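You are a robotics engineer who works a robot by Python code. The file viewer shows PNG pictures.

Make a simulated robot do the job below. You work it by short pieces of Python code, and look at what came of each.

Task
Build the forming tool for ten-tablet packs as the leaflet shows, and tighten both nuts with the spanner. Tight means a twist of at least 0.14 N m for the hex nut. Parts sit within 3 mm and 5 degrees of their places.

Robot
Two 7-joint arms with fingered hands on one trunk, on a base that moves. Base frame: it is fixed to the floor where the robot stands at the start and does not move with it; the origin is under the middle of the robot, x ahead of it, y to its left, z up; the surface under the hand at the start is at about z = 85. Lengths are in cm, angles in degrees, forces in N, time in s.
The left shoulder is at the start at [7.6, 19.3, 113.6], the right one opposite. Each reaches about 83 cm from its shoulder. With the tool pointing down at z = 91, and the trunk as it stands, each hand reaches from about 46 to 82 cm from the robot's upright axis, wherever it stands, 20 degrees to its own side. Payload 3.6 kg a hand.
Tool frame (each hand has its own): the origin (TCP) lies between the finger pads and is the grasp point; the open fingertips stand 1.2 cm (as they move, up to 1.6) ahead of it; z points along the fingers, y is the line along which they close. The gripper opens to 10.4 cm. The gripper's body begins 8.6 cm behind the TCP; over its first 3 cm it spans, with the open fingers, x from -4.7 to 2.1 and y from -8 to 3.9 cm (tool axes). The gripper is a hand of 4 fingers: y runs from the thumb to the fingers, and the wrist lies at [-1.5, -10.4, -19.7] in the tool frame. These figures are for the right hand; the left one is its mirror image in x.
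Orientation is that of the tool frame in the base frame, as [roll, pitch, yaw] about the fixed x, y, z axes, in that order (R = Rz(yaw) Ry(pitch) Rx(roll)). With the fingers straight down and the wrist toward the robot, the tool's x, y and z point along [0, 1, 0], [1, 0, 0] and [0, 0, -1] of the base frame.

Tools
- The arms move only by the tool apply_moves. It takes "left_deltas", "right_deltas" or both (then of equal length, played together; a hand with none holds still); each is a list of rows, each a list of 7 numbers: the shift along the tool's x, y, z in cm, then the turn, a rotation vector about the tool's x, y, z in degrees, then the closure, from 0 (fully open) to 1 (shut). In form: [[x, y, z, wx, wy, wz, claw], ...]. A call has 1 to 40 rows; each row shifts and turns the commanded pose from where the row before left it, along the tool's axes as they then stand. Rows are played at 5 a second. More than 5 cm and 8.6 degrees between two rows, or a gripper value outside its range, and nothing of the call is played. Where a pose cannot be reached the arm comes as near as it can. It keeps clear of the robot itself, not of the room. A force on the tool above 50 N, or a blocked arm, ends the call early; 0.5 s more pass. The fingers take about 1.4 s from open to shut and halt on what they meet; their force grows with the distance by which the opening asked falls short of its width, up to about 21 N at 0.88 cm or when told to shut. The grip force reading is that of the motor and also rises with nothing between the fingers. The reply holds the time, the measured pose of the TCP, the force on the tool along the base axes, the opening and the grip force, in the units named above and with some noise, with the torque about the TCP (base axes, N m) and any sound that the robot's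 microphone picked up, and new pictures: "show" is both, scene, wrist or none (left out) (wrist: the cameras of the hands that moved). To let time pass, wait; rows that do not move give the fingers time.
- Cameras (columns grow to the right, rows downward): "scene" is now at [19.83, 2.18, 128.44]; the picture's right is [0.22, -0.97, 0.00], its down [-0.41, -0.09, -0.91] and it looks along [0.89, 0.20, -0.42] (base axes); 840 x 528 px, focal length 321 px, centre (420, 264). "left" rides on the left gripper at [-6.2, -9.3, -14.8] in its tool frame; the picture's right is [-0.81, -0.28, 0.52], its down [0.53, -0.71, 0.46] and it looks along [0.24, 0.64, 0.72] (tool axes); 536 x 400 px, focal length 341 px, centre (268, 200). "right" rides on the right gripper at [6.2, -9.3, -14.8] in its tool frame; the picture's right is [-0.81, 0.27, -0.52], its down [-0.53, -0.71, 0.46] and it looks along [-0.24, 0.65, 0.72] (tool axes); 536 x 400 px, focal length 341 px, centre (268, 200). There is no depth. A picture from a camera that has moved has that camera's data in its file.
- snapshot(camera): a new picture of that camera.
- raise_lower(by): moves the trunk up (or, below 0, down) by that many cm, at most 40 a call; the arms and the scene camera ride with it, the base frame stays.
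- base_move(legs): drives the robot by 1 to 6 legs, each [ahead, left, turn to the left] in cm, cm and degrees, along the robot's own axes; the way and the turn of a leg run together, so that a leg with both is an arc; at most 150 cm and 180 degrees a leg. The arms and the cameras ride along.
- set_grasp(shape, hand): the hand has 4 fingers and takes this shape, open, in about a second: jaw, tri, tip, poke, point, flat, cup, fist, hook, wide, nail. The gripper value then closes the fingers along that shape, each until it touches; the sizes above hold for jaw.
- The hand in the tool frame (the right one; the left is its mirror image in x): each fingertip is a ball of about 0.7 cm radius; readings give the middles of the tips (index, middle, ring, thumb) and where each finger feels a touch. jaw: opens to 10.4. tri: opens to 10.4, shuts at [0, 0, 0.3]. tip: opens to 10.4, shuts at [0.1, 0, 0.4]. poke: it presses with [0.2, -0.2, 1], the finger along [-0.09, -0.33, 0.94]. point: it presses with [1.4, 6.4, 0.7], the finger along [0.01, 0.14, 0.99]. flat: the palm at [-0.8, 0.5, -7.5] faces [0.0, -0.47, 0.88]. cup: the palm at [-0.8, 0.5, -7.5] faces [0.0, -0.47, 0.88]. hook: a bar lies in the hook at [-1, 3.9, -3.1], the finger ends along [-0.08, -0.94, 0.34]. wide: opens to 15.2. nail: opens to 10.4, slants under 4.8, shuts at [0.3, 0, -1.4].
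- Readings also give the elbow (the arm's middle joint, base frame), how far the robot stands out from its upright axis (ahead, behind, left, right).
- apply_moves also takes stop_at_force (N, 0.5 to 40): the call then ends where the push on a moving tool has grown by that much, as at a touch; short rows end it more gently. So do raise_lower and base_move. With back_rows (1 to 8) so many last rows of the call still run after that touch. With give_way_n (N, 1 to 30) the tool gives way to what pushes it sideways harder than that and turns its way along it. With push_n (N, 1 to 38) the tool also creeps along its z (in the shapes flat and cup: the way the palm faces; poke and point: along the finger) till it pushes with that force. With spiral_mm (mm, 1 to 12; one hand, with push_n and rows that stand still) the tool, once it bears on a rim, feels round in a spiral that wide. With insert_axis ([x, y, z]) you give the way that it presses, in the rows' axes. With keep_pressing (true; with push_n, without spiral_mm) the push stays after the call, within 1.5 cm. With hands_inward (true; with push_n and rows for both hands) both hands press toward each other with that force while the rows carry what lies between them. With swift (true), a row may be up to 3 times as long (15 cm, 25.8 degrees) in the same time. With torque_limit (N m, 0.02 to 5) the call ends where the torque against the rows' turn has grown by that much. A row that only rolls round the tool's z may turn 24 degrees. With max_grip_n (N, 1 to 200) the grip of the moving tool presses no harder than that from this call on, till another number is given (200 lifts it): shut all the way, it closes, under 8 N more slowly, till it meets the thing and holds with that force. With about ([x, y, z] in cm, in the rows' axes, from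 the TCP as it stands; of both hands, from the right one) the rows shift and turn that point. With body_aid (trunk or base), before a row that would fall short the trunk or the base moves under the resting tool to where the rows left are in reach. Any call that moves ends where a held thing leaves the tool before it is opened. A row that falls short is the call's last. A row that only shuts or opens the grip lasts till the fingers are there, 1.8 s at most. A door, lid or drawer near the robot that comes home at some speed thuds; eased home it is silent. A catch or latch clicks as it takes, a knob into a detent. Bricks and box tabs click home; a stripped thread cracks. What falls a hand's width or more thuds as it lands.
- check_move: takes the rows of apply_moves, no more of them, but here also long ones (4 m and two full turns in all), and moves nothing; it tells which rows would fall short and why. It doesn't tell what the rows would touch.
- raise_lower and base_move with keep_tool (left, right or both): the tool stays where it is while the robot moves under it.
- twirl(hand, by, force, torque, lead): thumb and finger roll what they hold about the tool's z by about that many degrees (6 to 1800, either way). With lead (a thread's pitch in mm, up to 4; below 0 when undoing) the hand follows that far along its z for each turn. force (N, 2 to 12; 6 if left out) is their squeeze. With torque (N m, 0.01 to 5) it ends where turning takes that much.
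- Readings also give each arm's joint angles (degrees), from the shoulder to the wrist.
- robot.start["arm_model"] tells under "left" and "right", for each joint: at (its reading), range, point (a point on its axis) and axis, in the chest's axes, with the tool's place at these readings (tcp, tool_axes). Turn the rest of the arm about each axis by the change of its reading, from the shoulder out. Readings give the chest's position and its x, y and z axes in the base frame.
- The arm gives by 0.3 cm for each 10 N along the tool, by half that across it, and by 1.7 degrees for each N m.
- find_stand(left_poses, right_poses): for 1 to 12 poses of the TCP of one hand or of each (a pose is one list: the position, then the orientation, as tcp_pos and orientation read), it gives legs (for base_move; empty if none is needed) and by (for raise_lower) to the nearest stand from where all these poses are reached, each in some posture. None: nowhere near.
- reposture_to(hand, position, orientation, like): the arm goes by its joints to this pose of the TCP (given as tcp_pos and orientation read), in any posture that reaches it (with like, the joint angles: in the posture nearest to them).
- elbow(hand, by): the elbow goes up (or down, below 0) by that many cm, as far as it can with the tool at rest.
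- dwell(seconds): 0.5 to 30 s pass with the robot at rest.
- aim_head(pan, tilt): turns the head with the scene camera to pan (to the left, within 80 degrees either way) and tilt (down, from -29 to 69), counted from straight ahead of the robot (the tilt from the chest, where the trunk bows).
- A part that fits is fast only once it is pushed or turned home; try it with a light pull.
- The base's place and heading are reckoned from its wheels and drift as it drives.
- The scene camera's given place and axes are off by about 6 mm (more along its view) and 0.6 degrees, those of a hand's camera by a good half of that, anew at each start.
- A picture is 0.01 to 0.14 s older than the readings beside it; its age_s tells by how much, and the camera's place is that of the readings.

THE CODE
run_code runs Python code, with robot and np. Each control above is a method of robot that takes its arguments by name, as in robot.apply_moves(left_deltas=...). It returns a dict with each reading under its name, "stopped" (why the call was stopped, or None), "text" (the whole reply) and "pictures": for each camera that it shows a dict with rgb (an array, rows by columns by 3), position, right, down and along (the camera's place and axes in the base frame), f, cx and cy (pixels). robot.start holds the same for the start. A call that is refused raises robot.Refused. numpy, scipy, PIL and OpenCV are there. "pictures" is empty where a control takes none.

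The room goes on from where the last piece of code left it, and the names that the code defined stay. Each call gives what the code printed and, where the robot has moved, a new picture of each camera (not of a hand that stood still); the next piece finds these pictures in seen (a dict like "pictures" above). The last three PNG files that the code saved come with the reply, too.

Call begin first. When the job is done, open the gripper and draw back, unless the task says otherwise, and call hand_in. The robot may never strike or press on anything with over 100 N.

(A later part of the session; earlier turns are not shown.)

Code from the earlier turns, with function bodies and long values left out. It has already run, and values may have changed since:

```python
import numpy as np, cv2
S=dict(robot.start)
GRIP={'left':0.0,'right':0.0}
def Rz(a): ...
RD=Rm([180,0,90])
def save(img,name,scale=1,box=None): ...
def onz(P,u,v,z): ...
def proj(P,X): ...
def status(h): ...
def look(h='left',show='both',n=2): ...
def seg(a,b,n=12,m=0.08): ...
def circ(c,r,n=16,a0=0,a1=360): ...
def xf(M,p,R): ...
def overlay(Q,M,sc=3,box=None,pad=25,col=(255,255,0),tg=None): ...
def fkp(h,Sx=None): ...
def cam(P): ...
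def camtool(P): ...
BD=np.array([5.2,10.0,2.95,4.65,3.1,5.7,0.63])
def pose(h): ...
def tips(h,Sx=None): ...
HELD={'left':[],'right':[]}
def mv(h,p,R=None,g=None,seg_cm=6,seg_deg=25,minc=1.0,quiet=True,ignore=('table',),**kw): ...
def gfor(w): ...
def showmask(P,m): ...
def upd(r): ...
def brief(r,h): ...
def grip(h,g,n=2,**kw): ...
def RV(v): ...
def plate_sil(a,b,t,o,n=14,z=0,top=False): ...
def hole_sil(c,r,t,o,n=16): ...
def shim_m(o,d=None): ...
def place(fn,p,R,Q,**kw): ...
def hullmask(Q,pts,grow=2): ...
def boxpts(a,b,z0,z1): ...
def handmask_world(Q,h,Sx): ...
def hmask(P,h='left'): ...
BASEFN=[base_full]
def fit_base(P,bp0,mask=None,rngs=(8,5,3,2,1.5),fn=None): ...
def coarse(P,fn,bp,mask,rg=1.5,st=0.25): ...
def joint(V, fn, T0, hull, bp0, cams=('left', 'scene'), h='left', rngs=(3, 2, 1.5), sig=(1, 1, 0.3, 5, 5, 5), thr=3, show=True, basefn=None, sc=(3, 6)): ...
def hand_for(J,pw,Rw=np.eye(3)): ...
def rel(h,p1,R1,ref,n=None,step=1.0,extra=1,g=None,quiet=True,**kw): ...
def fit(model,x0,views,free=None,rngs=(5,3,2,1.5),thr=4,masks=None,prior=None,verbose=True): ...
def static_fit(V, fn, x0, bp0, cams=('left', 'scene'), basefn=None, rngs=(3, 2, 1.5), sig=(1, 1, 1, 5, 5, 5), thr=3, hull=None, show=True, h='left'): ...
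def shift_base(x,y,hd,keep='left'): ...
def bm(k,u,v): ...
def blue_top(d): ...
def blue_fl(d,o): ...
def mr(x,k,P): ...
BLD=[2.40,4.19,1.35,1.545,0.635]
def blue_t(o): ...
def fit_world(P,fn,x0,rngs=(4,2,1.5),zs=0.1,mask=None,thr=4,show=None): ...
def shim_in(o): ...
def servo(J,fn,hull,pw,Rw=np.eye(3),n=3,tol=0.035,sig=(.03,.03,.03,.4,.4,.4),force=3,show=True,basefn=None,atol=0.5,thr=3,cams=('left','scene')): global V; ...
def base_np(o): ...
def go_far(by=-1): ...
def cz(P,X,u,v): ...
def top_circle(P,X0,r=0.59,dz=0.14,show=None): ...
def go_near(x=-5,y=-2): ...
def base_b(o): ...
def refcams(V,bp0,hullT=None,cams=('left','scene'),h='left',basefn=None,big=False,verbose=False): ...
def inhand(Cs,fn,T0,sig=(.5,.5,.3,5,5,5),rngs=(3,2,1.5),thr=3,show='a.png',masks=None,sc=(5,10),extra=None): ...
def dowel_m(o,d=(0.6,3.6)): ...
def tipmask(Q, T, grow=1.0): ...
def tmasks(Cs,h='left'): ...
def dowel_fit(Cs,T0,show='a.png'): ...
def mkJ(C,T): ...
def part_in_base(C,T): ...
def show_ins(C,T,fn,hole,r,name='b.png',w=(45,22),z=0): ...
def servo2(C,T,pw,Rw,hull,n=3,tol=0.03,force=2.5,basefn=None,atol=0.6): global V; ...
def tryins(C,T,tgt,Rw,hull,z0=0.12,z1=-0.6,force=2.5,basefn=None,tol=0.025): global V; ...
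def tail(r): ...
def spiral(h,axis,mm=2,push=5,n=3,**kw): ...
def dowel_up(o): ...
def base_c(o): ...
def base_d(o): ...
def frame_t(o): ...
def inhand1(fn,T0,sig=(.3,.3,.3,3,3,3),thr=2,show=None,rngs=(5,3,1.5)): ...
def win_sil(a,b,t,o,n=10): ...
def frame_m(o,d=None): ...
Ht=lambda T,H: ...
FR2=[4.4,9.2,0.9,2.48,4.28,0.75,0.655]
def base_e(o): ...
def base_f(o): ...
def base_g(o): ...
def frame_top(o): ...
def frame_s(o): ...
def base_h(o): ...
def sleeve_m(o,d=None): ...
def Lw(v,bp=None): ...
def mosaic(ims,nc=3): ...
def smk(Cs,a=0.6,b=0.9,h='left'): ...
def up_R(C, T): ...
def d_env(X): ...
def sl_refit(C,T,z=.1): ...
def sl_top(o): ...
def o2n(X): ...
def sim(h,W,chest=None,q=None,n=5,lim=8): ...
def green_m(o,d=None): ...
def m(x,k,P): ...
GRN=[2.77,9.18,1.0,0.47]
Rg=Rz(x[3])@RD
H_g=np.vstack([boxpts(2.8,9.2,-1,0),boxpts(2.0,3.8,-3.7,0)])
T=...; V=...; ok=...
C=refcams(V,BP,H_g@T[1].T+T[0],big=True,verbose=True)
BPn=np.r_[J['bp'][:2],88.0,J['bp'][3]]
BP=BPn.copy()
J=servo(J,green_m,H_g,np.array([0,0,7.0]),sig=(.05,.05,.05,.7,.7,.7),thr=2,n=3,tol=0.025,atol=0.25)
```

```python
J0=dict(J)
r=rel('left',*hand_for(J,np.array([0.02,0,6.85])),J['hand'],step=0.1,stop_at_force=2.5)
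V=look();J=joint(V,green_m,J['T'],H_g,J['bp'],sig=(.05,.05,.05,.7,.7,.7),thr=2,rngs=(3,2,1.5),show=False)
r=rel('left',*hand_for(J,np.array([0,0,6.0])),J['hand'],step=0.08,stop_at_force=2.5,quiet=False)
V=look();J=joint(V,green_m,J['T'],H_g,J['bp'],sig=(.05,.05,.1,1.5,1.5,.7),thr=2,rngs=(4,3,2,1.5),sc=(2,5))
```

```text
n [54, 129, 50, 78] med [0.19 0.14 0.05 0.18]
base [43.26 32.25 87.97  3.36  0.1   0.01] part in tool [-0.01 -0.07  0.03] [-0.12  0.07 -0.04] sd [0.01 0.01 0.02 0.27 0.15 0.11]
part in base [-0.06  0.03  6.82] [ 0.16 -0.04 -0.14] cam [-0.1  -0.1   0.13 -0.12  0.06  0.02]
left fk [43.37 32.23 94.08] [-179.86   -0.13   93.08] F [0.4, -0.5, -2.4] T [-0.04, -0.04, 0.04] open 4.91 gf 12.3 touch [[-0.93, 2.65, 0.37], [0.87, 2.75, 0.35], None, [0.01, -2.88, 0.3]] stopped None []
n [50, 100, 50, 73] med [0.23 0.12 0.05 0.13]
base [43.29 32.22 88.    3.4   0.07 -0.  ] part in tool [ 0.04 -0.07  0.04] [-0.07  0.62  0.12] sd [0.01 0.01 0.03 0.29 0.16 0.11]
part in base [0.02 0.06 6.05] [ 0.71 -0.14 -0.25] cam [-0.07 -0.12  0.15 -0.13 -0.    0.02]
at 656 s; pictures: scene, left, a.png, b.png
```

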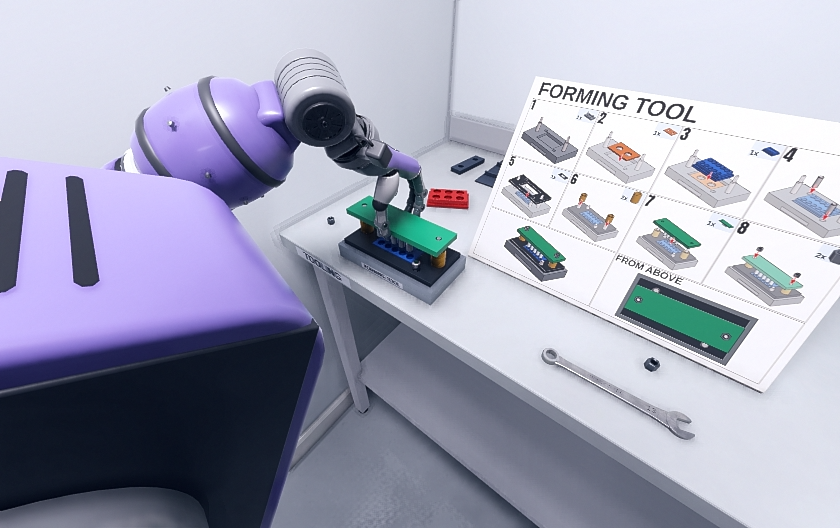

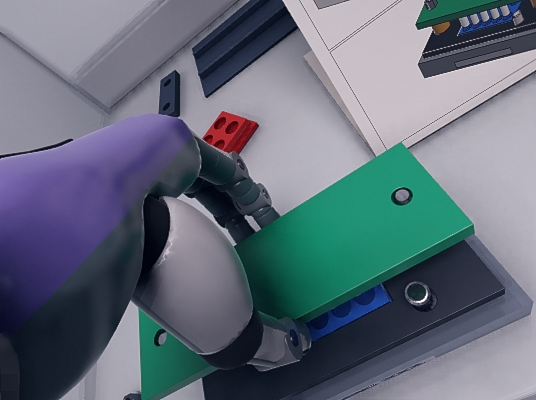

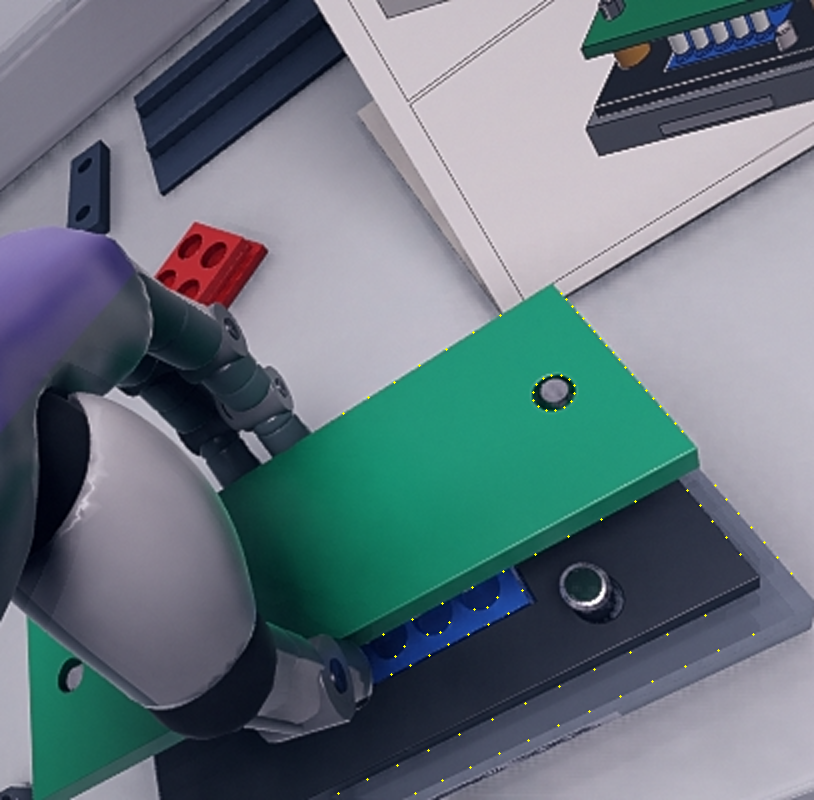

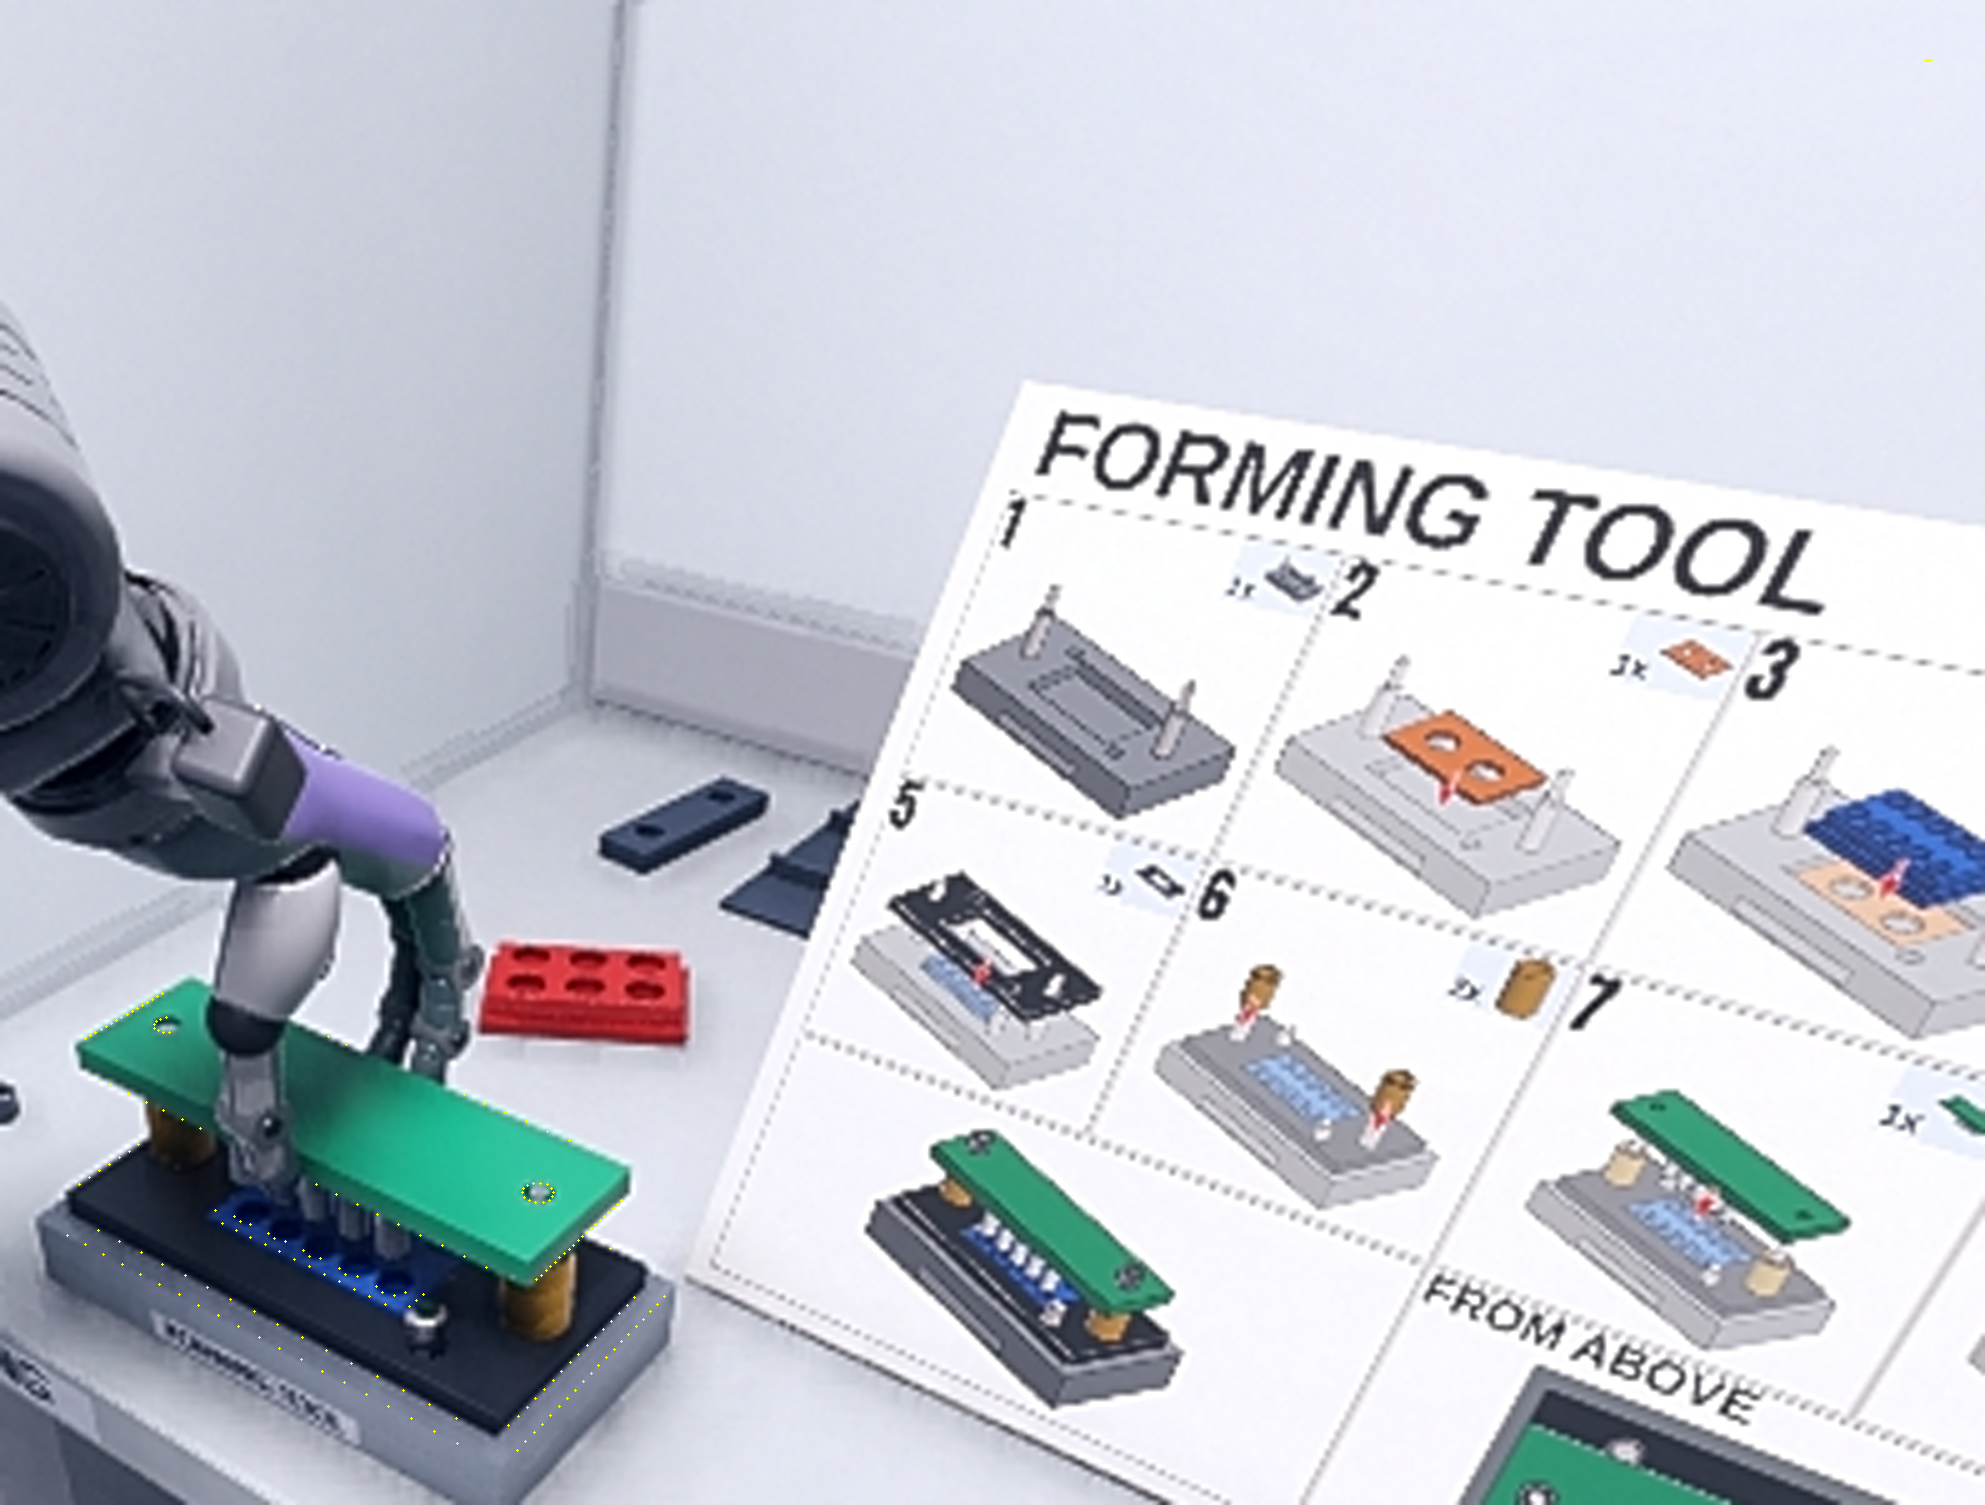

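```python
def base_edges(o):
    a,b=BD[:2];C=[(a,b),(-a,b),(-a,-b),(a,-b)];N=[(0,1),(-1,0),(0,-1),(1,0)];L=[]
    D=[(np.array(o[:2])-np.array(C[i]))@np.array(N[i]) for i in range(4)];j0=int(np.argmax(D))
    for i in range(4):
        j=i if D[i]/o[2]>-0.55 else j0
        L.append(seg([*C[j],0],[*C[(j+1)%4],0],20,0.08 if j==i else 0.1))
    return np.vstack(L)
def base_h(o): return np.vstack([base_edges(o),plate_sil(FR2[0],FR2[1],FR2[2],o,16,z=0.93)+[0.02,-0.02,0,0,0,0],xf(blue_top(BLD),np.array([0,0.04,1.03]),np.eye(3))])
BASEFN[0]=base_h
p,R=pose('left')
r=rel('left',p+[0,-0.03,-1.4],R,(p,R),step=0.1,stop_at_force=4,quiet=False)
V=look();J=joint(V,green_m,J['T'],H_g,J['bp'],sig=(.05,.05,.1,1.5,1.5,.7),thr=2,rngs=(4,3,2,1.5),sc=(2,5),show=False)
if J['pw'][2]<5.3:
    grip('left',gfor(7),n=3);HELD['left']=[]
    p,R=pose('left');r=rel('left',p+[0,0,5],R,(p,R),step=0.8,stop_at_force=4,quiet=False)
    mv('left',[40,36,101],Rz(3)@RD)
    V=look();J=static_fit(V,green_m,[0,0,4.93,0,0,0],J['bp'],sig=(.1,.1,.5,2,2,.5),thr=2,rngs=(3,2,1.5),hull=H_g)
```

```text
left fk [43.37 32.23 93.05] [-179.86   -0.11   93.06] F [0.0, 0.4, 0.0] T [-0.02, 0.01, -0.02] open 4.91 gf 12.4 touch [[-0.89, 2.69, 0.43], [0.91, 2.66, 0.41], None, [0.05, -2.9, 0.34]] stopped stopped in row 16 (left hand): the force on the tool changed by as much as was asked; the commanded pose now lies on the row's line, as far along as the tool got []
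n [65, 100, 47, 74] med [0.07 0.09 0.1  0.15]
base [43.28 32.25 88.04  3.36  0.05  0.  ] part in tool [ 0.05 -0.09  0.02] [ 0.04 -0.75  0.21] sd [0.01 0.01 0.03 0.32 0.17 0.12]
part in base [0.01 0.03 4.99] [ 0.   -0.11 -0.51] cam [-0.04 -0.08  0.12  0.03 -0.02  0.04]
left fk [43.42 32.23 93.07] [-180.     -0.14   93.06] F [-0.7, -0.6, 0.5] T [0.01, -0.01, 0.02] open 7.3 gf 0.0 touch None stopped None []
left fk [43.35 32.19 98.01] [-179.93   -0.17   93.05] F [-0.4, 0.5, -0.5] T [-0.03, 0.01, 0.01] open 7.3 gf 0.1 touch None stopped None []
n [71, 89, 83, 96] med [0.13 0.08 0.06 0.11]
base [43.29 32.17 88.09  3.35  0.04  0.  ] part in tool [-4.    3.02  7.9 ] [-0.14 -0.01  0.41] sd [0.01 0.01 0.03 0.25 0.16 0.09]
part in base [0.   0.06 4.96] [-0.05 -0.15 -0.4 ] cam [-0.03 -0.12  0.14 -0.08 -0.05 -0.03]
at 666 s; pictures: scene, left, a.png, b.png
```

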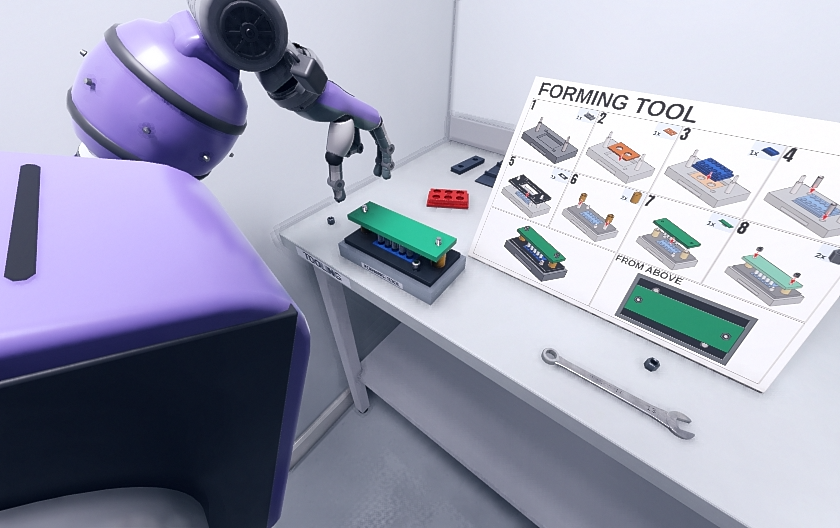

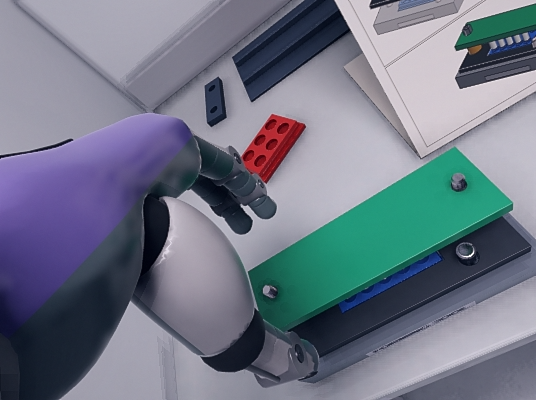

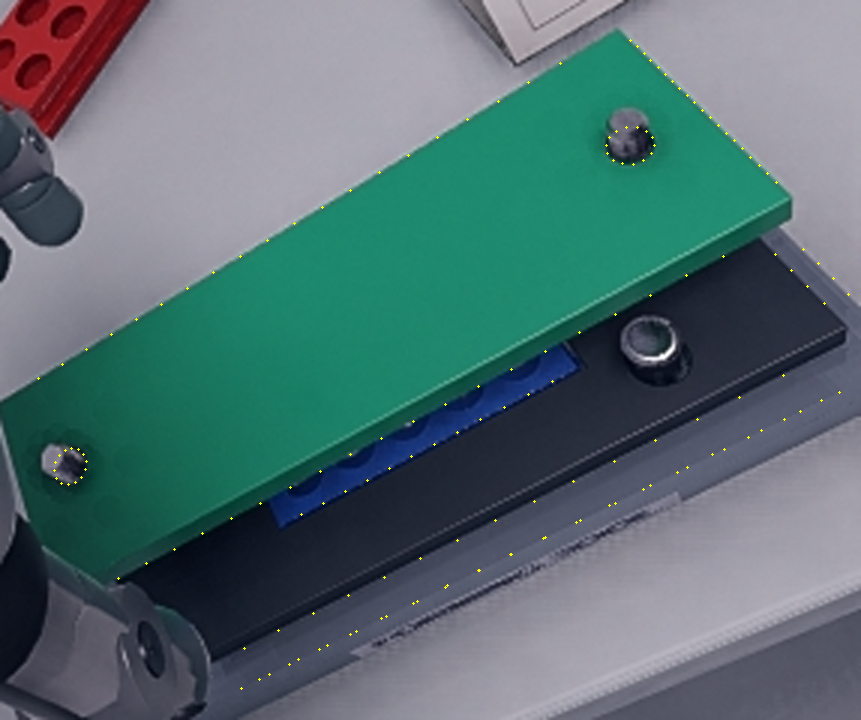

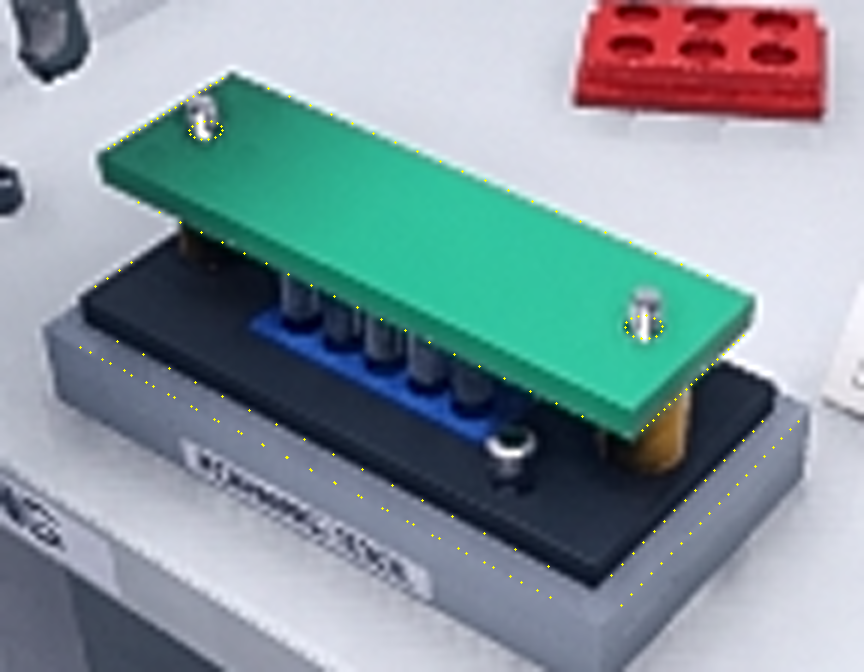

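```python
GP=np.array([0,0.05,4.95]);GR=Rz(-0.4)
_vc=[]
def base_k(o):
    A=np.vstack([base_edges(o),plate_sil(FR2[0],FR2[1],FR2[2],o,16,z=0.93)+[0.02,-0.02,0,0,0,0],seg([-2.4,-4.15,1.03],[-2.4,4.23,1.03],12)])
    idx=None
    for o0,i0 in _vc:
        if np.linalg.norm(o-o0)<1.0: idx=i0;break
    if idx is None:
        hid=np.zeros(len(A),bool)
        for z in np.linspace(1.2,5,12):
            X=A[:,:3]+(o-A[:,:3])*((z-A[:,2])/(o[2]-A[:,2]))[:,None]
            if z>3.8: hid|=(np.abs(X[:,0])<3.1)&(np.abs(X[:,1])<9.5)
            else: hid|=(np.hypot(X[:,0],np.abs(X[:,1])-7.6)<1.4)|((np.abs(X[:,0])<2.0)&(np.abs(X[:,1])<3.8))
        idx=np.where(~hid)[0];_vc.insert(0,(o.copy(),idx));del _vc[30:]
    return np.vstack([A[idx],xf(plate_sil(GRN[0],GRN[1],GRN[2],o-GP,24),GP,GR)])
BASEFN[0]=base_k
C=refcams(V,J['bp'],verbose=True);print(C['bp']);BPn=np.r_[C['bp'][:2],88.0,C['bp'][3]];BP=BPn.copy()
N1=onz(cam(V['scene']),331,218,86);print(N1,o2n([44.4,50,86]))
for yw in(0,20,40,60):
    print(yw);sim('left',[([43,50,96],Rz(yw)@RD),([43.3,51.5,85.5],Rz(yw)@RD)])
```

```text
n [140, 191] med [0.07 0.07]
[43.28 32.19 88.13  3.35]
[43.44 51.72 86.  ] [43.3  51.46 86.  ]
0
[43. 50. 96.] [ 10.  66.  57.  96.  72. -86.  -6.] err 0.0 jm 29 {'lwall': (3.8, 'wrist')}
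[43.3 51.5 85.5] [  9.  58.  48.  91.  68. -73. -13.] err 0.0 jm 42 {'lwall': (2.3, 'wrist'), 'table': (-0.8, 'tip')}
20
[43. 50. 96.] [  8.  66.  56. 103.  59. -88.  18.] err 0.0 jm 27 {'lwall': (5.8, 'hand3')}
[43.3 51.5 85.5] [  6.  58.  47.  99.  54. -73.  14.] err 0.0 jm 42 {'lwall': (4.3, 'hand3'), 'table': (-0.8, 'tip')}
40
[43. 50. 96.] [  7.  68.  52. 107.  50. -93.  42.] err 0.0 jm 22 {'lwall': (5.3, 'hand3')}
[43.3 51.5 85.5] [  4.  61.  42. 103.  42. -78.  42.] err 0.0 jm 37 {'lwall': (3.9, 'hand3'), 'table': (-0.8, 'tip')}
60
[43. 50. 96.] [   6.   75.   47.  107.   46. -100.   66.] err 0.01 jm 15 {'lwall': (5.1, 'hand3')}
[43.3 51.5 85.5] [  2.  69.  36. 104.  39. -85.  70.] err 0.0 jm 30 {'lwall': (3.7, 'fing'), 'table': (-0.8, 'tip')}
at 666 s; pictures: none, as the robot has not moved
```

```python
mv('left',[41,44,99],Rz(25)@RD,minc=3)
r=upd(robot.set_grasp(shape='nail',hand='left'));GRIP['left']=0.0;print(tail(r));print(tips('left'),S['left_opening'])
for w in(4.0,2.4,1.3):
    grip('left',gfor(w),n=3);print(tips('left'))
Vt=look()
grip('left',gfor(2.4),n=3)
Vn=[]
mv('left',[41,50.5,91],Rz(25)@RD,minc=3);Vn.append(look())
mv('left',[41.5,50,89],Rz(50)@RD,minc=3);Vn.append(look());status('left')
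ims=[]
for v in Vn:
    u=proj(cam(v['left']),N1).astype(int);ims.append(cv2.resize(v['left']['rgb'][u[1]-35:u[1]+35,u[0]-35:u[0]+35],None,fx=10,fy=10,interpolation=cv2.INTER_CUBIC));print(u)
save(mosaic(ims,2),'a.png')
u=proj(cam(Vt['scene']),fkp('left',Vt['scene']['S'])[0]).astype(int);save(Vt['scene'],'b.png',8,(u[0]-50,u[1]-70,u[0]+50,u[1]+25))
```

```text
[]
[[ 0.09  5.81  0.18]
 [ 0.87 -0.36 -4.66]
 [ 2.47 -0.68 -5.44]
 [ 0.01 -5.93  0.22]] 9.12
left fk [41.01 43.93 99.02] [179.75  -0.2  115.08] F [0.5, -0.9, 0.8] T [0.01, -0.02, -0.02] open 4.08 gf 0.0 touch None stopped None []
[[-0.09  2.68 -1.42]
 [ 0.96 -0.38 -4.71]
 [ 2.47 -0.68 -5.44]
 [-0.07 -2.86 -1.45]]
left fk [41.01 43.93 99.02] [179.75  -0.2  115.08] F [-0.6, -0.3, 1.3] T [0.01, 0.02, -0.02] open 2.41 gf 0.1 touch None stopped None []
[[-0.35  1.97 -1.41]
 [ 0.96 -0.38 -4.71]
 [ 2.47 -0.68 -5.44]
 [-0.28 -2.01 -1.53]]
left fk [41.01 43.93 99.02] [179.75  -0.2  115.08] F [-0.1, 0.5, -0.2] T [-0.02, -0.02, 0.02] open 1.24 gf 0.0 touch None stopped None []
[[-0.36  1.43 -1.22]
 [ 0.96 -0.38 -4.71]
 [ 2.47 -0.68 -5.44]
 [-0.29 -1.41 -1.49]]
left fk [41.01 43.93 99.02] [179.75  -0.2  115.08] F [1.0, -0.1, 0.0] T [0.01, 0.01, -0.01] open 2.37 gf 0.1 touch None stopped None []
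  q [7.1, 60.5, 44.5, 111.0, 38.1, -91.9, 51.9] elbow [6.54, 44.53, 98.24] {'leaf': (21.4, 'hand4'), 'lwall': (5.2, 'hand3'), 'bwall': (50.0, 'fing'), 'table': (4.6, 'tip')}
[295 261]
[286 249]
at 679 s; pictures: scene, left, a.png, b.png
```

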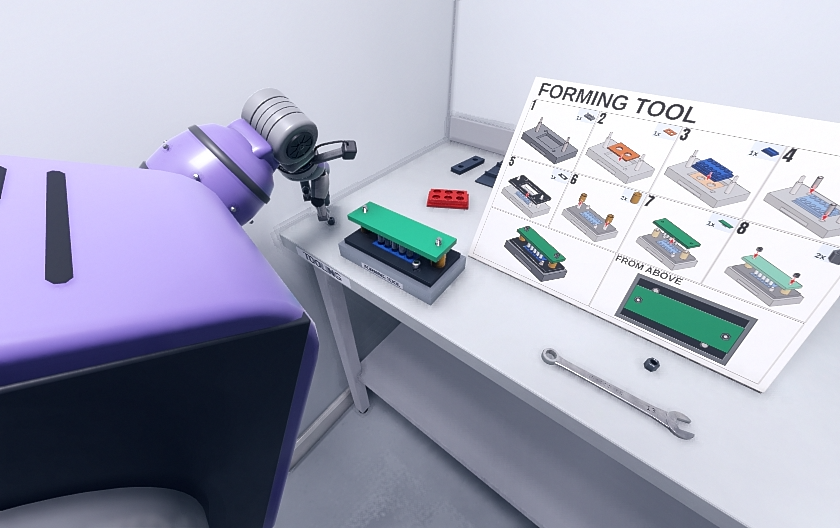

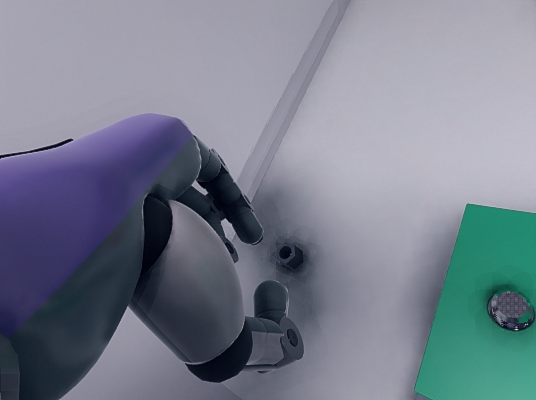

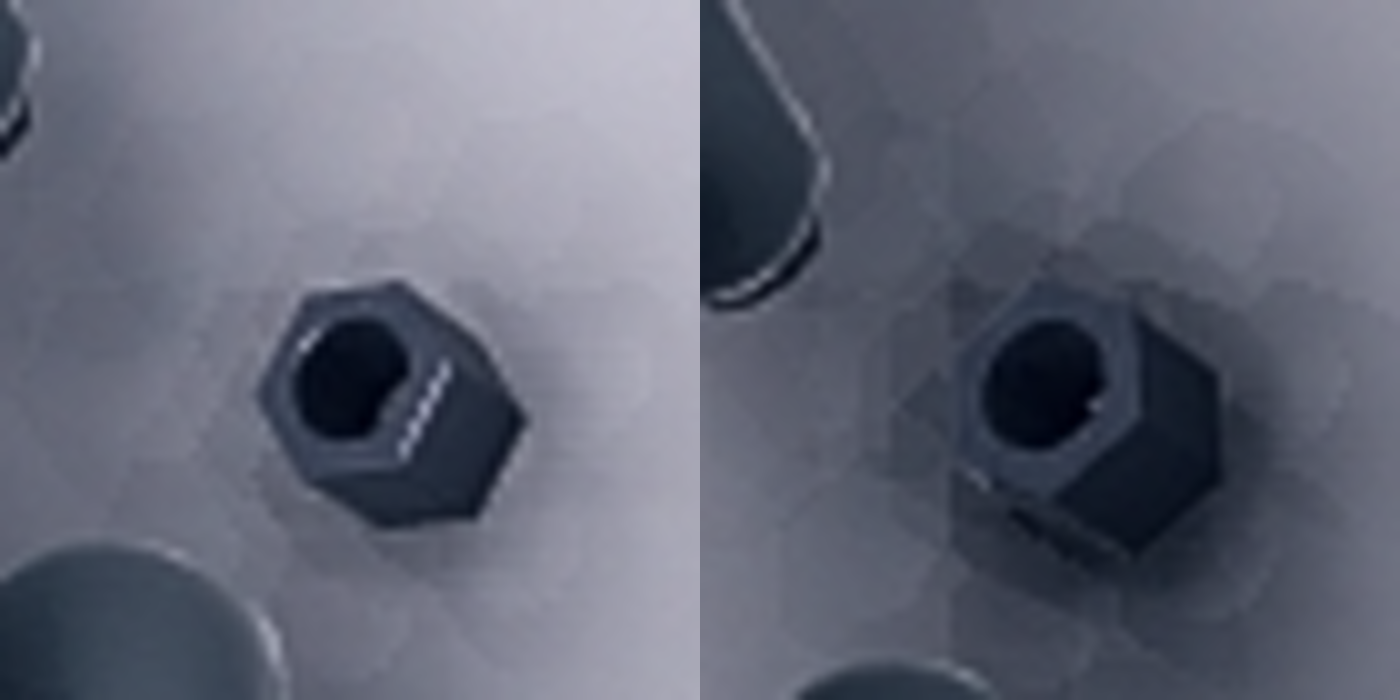

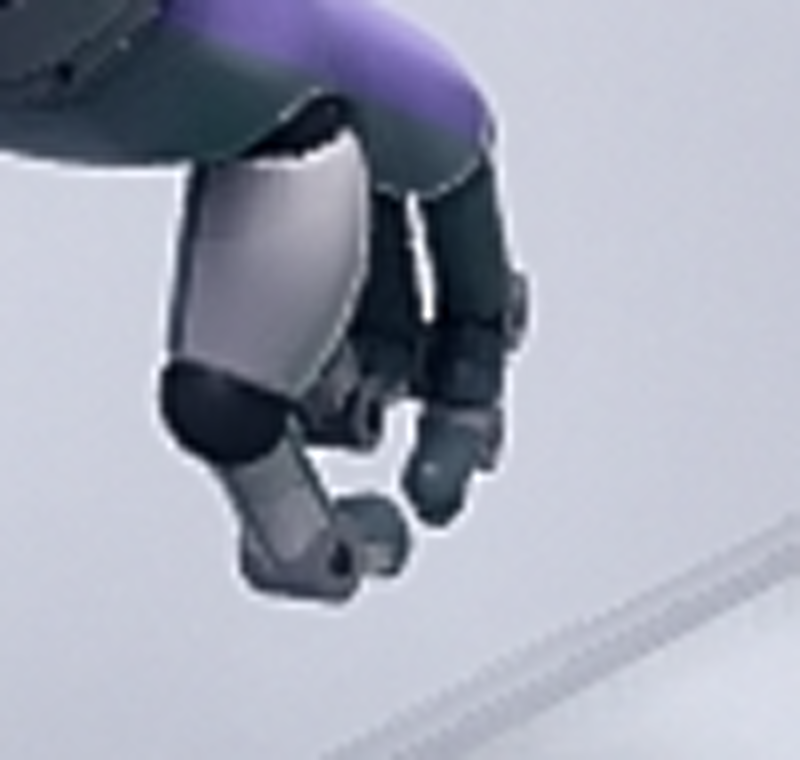

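```python
NUT=[0.65,1.1,0.4]
def hexv(af,a0=0): return np.array([[af/np.cos(np.pi/6)*np.cos(np.radians(30+60*i+a0)),af/np.cos(np.pi/6)*np.sin(np.radians(30+60*i+a0))] for i in range(6)])
def nut_m(o,d=None,hole=True,n=4):
    # origin at the top centre, a flat faces +x
    af,hh,hr=NUT if d is None else d
    Vv=hexv(af);L=[];vis=[]
    for i in range(6):
        a,b=Vv[i-1],Vv[i];nn=(a+b)/2;vis.append((o[:2]-nn)@nn>0)
    for i in range(6):
        a,b=Vv[i-1],Vv[i];z=-hh if vis[i] else 0
        L.append(seg([*a,z],[*b,z],n,0.2))
    k=[i for i in range(6) if vis[i]!=vis[(i+1)%6]]
    for i in k[:2]: L.append(seg([*Vv[i],0],[*Vv[i],-hh],n,0.2))
    if hole: L.append(circ([0,0,0],hr,12))
    return np.vstack(L)
Ps=[v['left'] for v in Vn]
Q=cam(Ps[0]);u0=np.array([295-35,261-35])
cs=[onz(Q,*(u0+(np.array(c)+0.5)/10-0.5),86.1) for c in((305,293),(400,280),(452,360),(402,462),(303,474),(257,392))];cs=np.array(cs);c0=cs.mean(0);print(c0,np.linalg.norm(cs-c0,axis=1),np.degrees(np.arctan2(*(cs-c0).T[1::-1]))%60)
a0=np.mean(np.degrees(np.arctan2(*(cs-c0).T[1::-1]))%60)-30
def m(x,k,P):
    Q=cam(P);return Q,place(lambda o:nut_m(o,x[4:7]),x[:3]+(x[7:10] if k else 0),Rz(x[3]),Q)
x=fit(m,np.r_[c0,a0,NUT,0,0,0],Ps,masks=[np.zeros((400,536),np.uint8)]*2,rngs=(3,2,1.5),thr=2,prior=lambda x:0.4*np.r_[x[7:]/0.05,(x[4]-0.65)/0.005]);print(x,fit.sd)
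save(mosaic([overlay(*m(x,k,Ps[k]),12,pad=10) for k in range(2)],2),'a.png');N1=x[:3].copy();A1=x[3]
```

```text
[43.31 51.68 86.1 ] [0.75 0.72 0.74 0.75 0.73 0.73] [32.44 33.37 33.09 32.67 32.83 33.37]
n [44, 41] med [0.05 0.13]
[43.3  51.7  86.08  2.43  0.65  1.19  0.42 -0.03  0.   -0.01] [0.05 0.08 0.14 1.4  0.   0.03 0.01 0.03 0.03 0.04]
at 679 s; pictures: a.png
```

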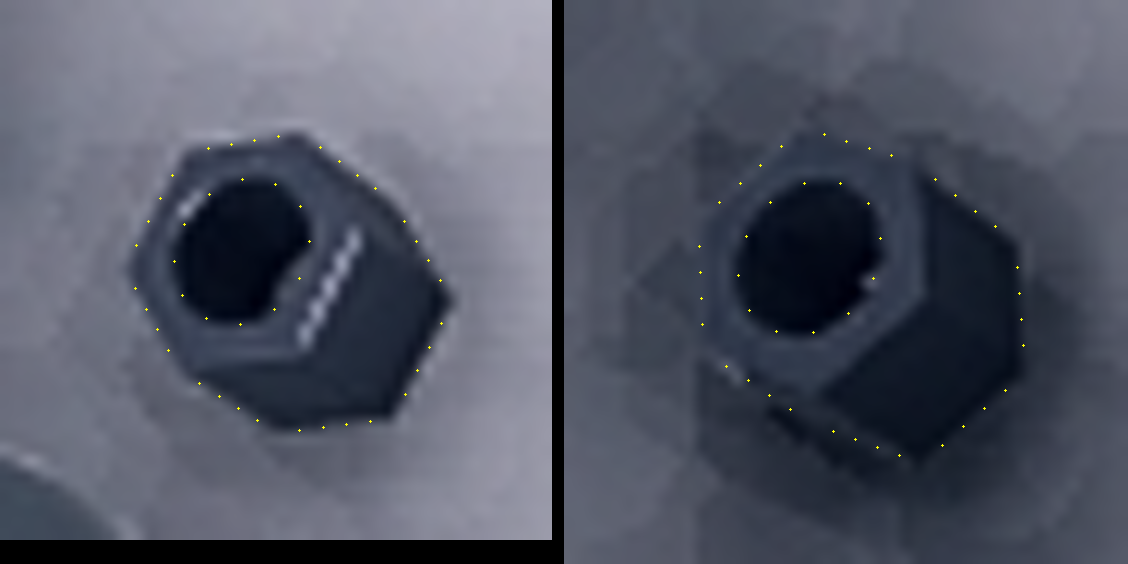

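```python
NUT=[0.65,1.2,0.42]
mv('left',[42,48,97],Rz(30)@RD,minc=3)
r=upd(robot.set_grasp(shape='tip',hand='left'));GRIP['left']=0.0;print(tail(r));print(tips('left'),S['left_opening'])
for w in(2.6,1.3):
    grip('left',gfor(w),n=3);print(tips('left'))
mv('left',[42,44,97],Rz(-20)@RD,minc=2)
Vt=look()
u=proj(cam(Vt['scene']),fkp('left',Vt['scene']['S'])[0]).astype(int);save(Vt['scene'],'b.png',8,(u[0]-50,u[1]-70,u[0]+50,u[1]+25))
```

```text
[]
[[ 0.01  5.7   0.31]
 [ 0.96 -0.38 -4.71]
 [ 2.47 -0.68 -5.44]
 [-0.09 -5.77  0.21]] 9.98
left fk [42.12 48.13 97.05] [179.96  -0.02 120.  ] F [-0.4, -0.5, 0.3] T [-0.02, -0.01, 0.03] open 2.73 gf 0.1 touch None stopped None []
[[-0.15  1.9   0.35]
 [ 0.96 -0.38 -4.71]
 [ 2.47 -0.68 -5.44]
 [-0.13 -2.12  0.3 ]]
left fk [42.12 48.13 97.05] [179.96  -0.02 120.  ] F [-0.8, 0.5, 1.2] T [0.0, 0.06, 0.0] open 1.09 gf 0.1 touch None stopped None []
[[-0.08  1.29  0.42]
 [ 0.96 -0.38 -4.71]
 [ 2.47 -0.68 -5.44]
 [-0.03 -1.44  0.27]]
at 689 s; pictures: scene, left, b.png
```

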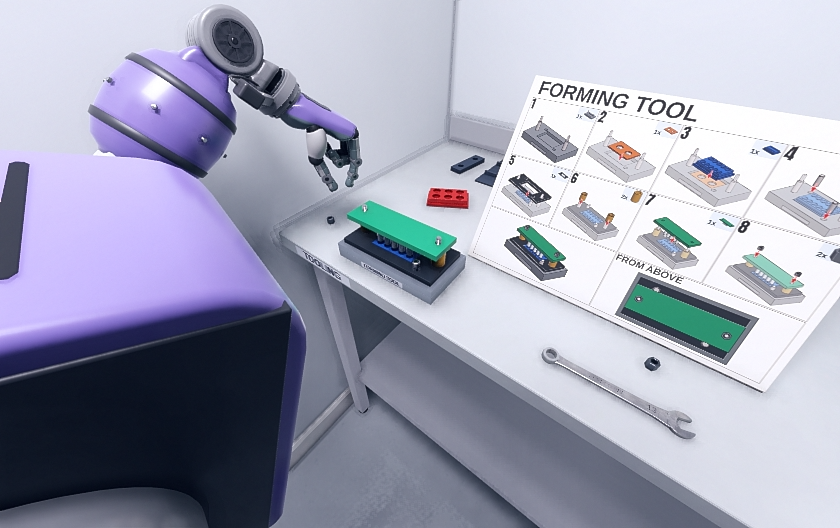

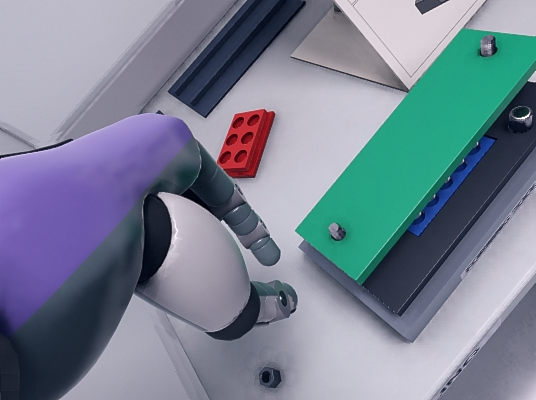

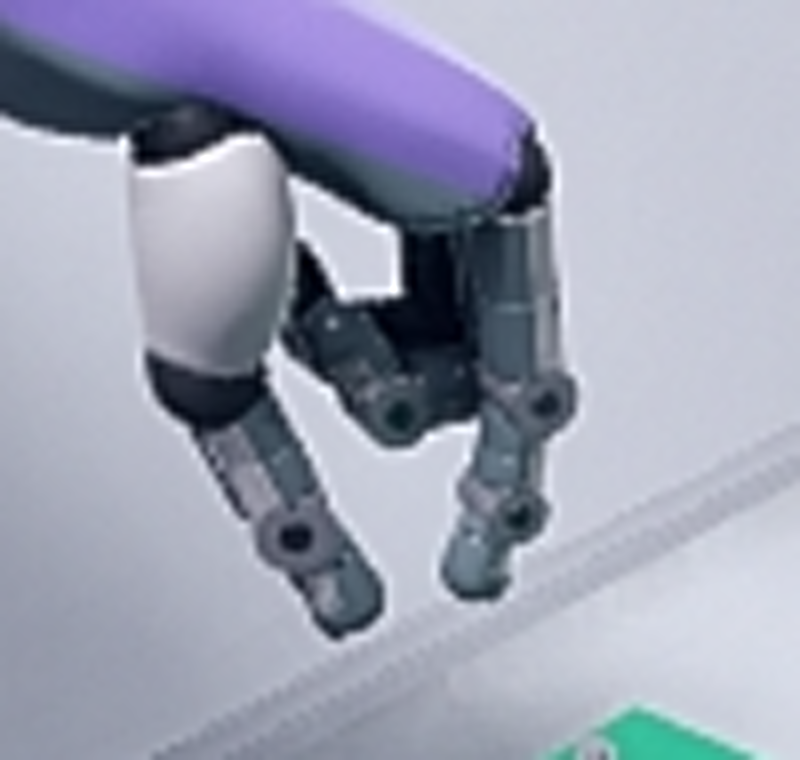

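```python
grip('left',gfor(2.5),n=3)
mv('left',[42,48,96],Rz(30)@RD,minc=3)
Rg=Rz(62.4)@RD;PIN=np.array([-0.07,0.0,0.0])
mv('left',np.r_[N1[:2],88.5]-Rg@PIN,Rg,minc=3);status('left')
def nut_fit(P,x0,show=None,mask=None,zs=0.05,rngs=(3,2,1.5)):
    mask=tipmask(camtool(P),tips(P['cam'],P['S']),0.85) if mask is None else mask
    m=lambda x,k,P:(cam(P),place(nut_m,x[:3],Rz(x[3]),cam(P)))
    x=fit(m,x0,[P],masks=[mask],rngs=rngs,thr=2,prior=lambda x:np.array([0.4*(x[2]-x0[2])/zs]));print('nut',x)
    if show: save(overlay(*m(x,0,P),10,pad=25),show)
    return x
V=look();x=nut_fit(V['left'],np.r_[N1[:2]-[0.04,-0.06],86.2,A1],show='a.png')
```

```text
left fk [41.94 44.09 96.91] [-179.7     0.22   70.14] F [-0.4, 0.5, 0.4] T [0.0, 0.02, 0.03] open 2.28 gf 0.1 touch None stopped None []
  q [10.1, 67.8, 35.6, 103.9, 37.1, -93.0, 66.8] elbow [8.95, 45.42, 100.99] {'leaf': (19.2, 'hand4'), 'lwall': (3.3, 'hand3'), 'bwall': (49.0, 'fing'), 'table': (2.3, 'tip')}
n [35] med [0.16]
nut [43.18 51.63 86.16  4.3 ]
at 695 s; pictures: scene, left, a.png
```

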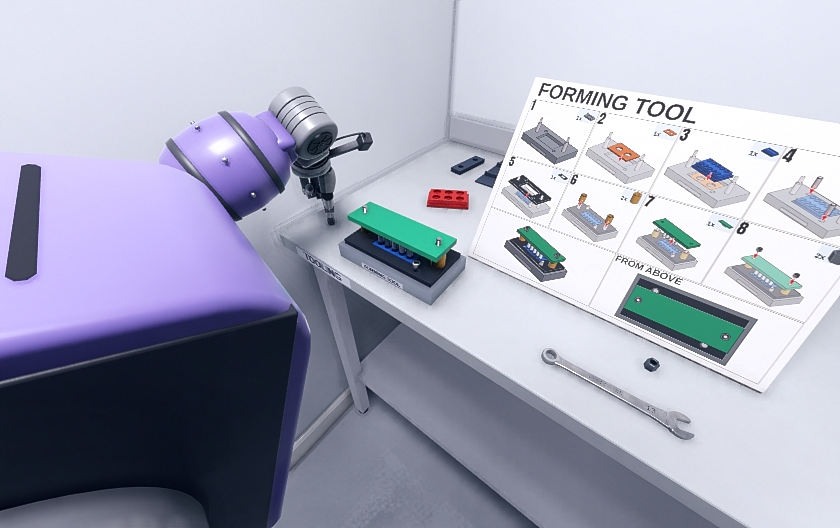

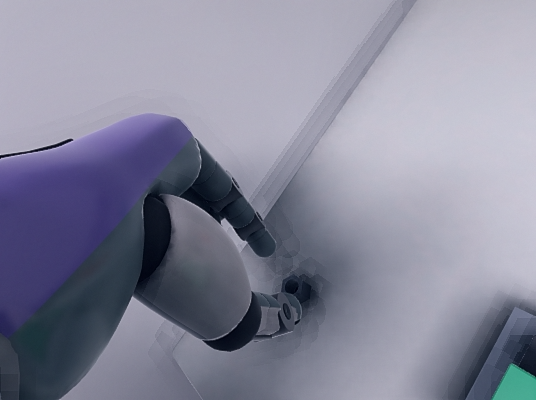

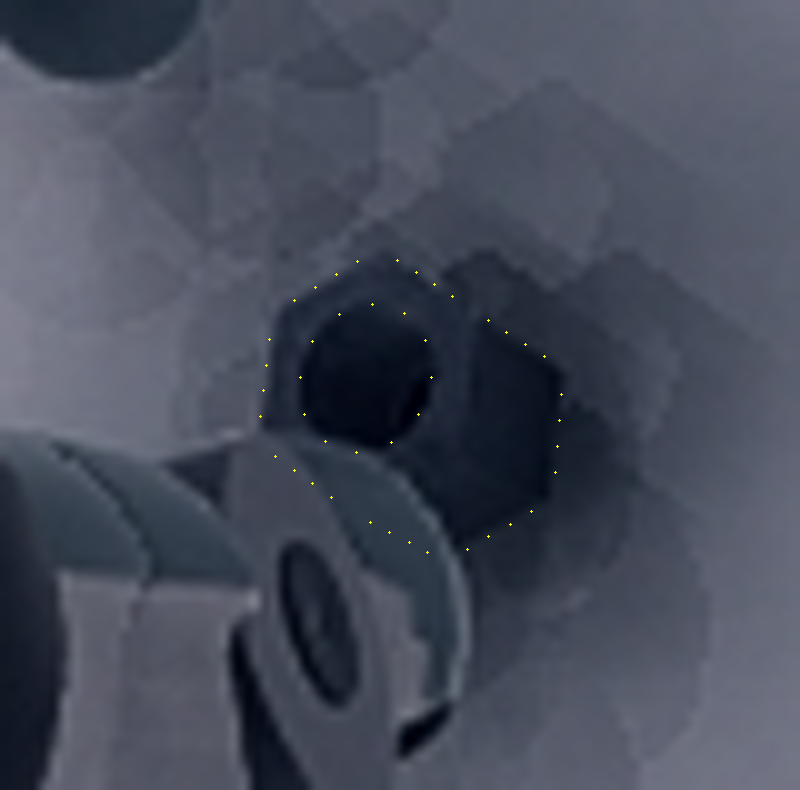

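```python
N1=x[:3].copy();Rg=Rz(63)@RD
p,R=pose('left');r=rel('left',np.r_[N1[:2],86.7]-Rg@PIN,Rg,(p,R),step=0.5,stop_at_force=2.5)
p,R=pose('left');r=rel('left',p+[0,0,-0.8],R,(p,R),step=0.06,stop_at_force=2,quiet=False)
V=look();x=nut_fit(V['left'],np.r_[N1,3],show='a.png');p,R=pose('left');print('nut in tool',R.T@(x[:3]-p),tips('left'))
```

```text
left fk [43.2  51.62 86.26] [-180.      0.06  152.91] F [0.1, -0.5, 0.1] T [0.03, -0.01, -0.01] open 2.33 gf 0.0 touch [[-0.4, 2.1, 1.32], None, None, None] stopped stopped in row 10 (left hand): the force on the tool changed by as much as was asked; the commanded pose now lies on the row's line, as far along as the tool got []
n [44] med [0.18]
nut [43.17 51.58 86.16  0.18]
nut in tool [ 0.01 -0.04  0.09] [[ 0.04  2.11  0.43]
 [ 0.96 -0.38 -4.71]
 [ 2.47 -0.68 -5.44]
 [ 0.01 -1.99  0.28]]
at 700 s; pictures: scene, left, a.png
```

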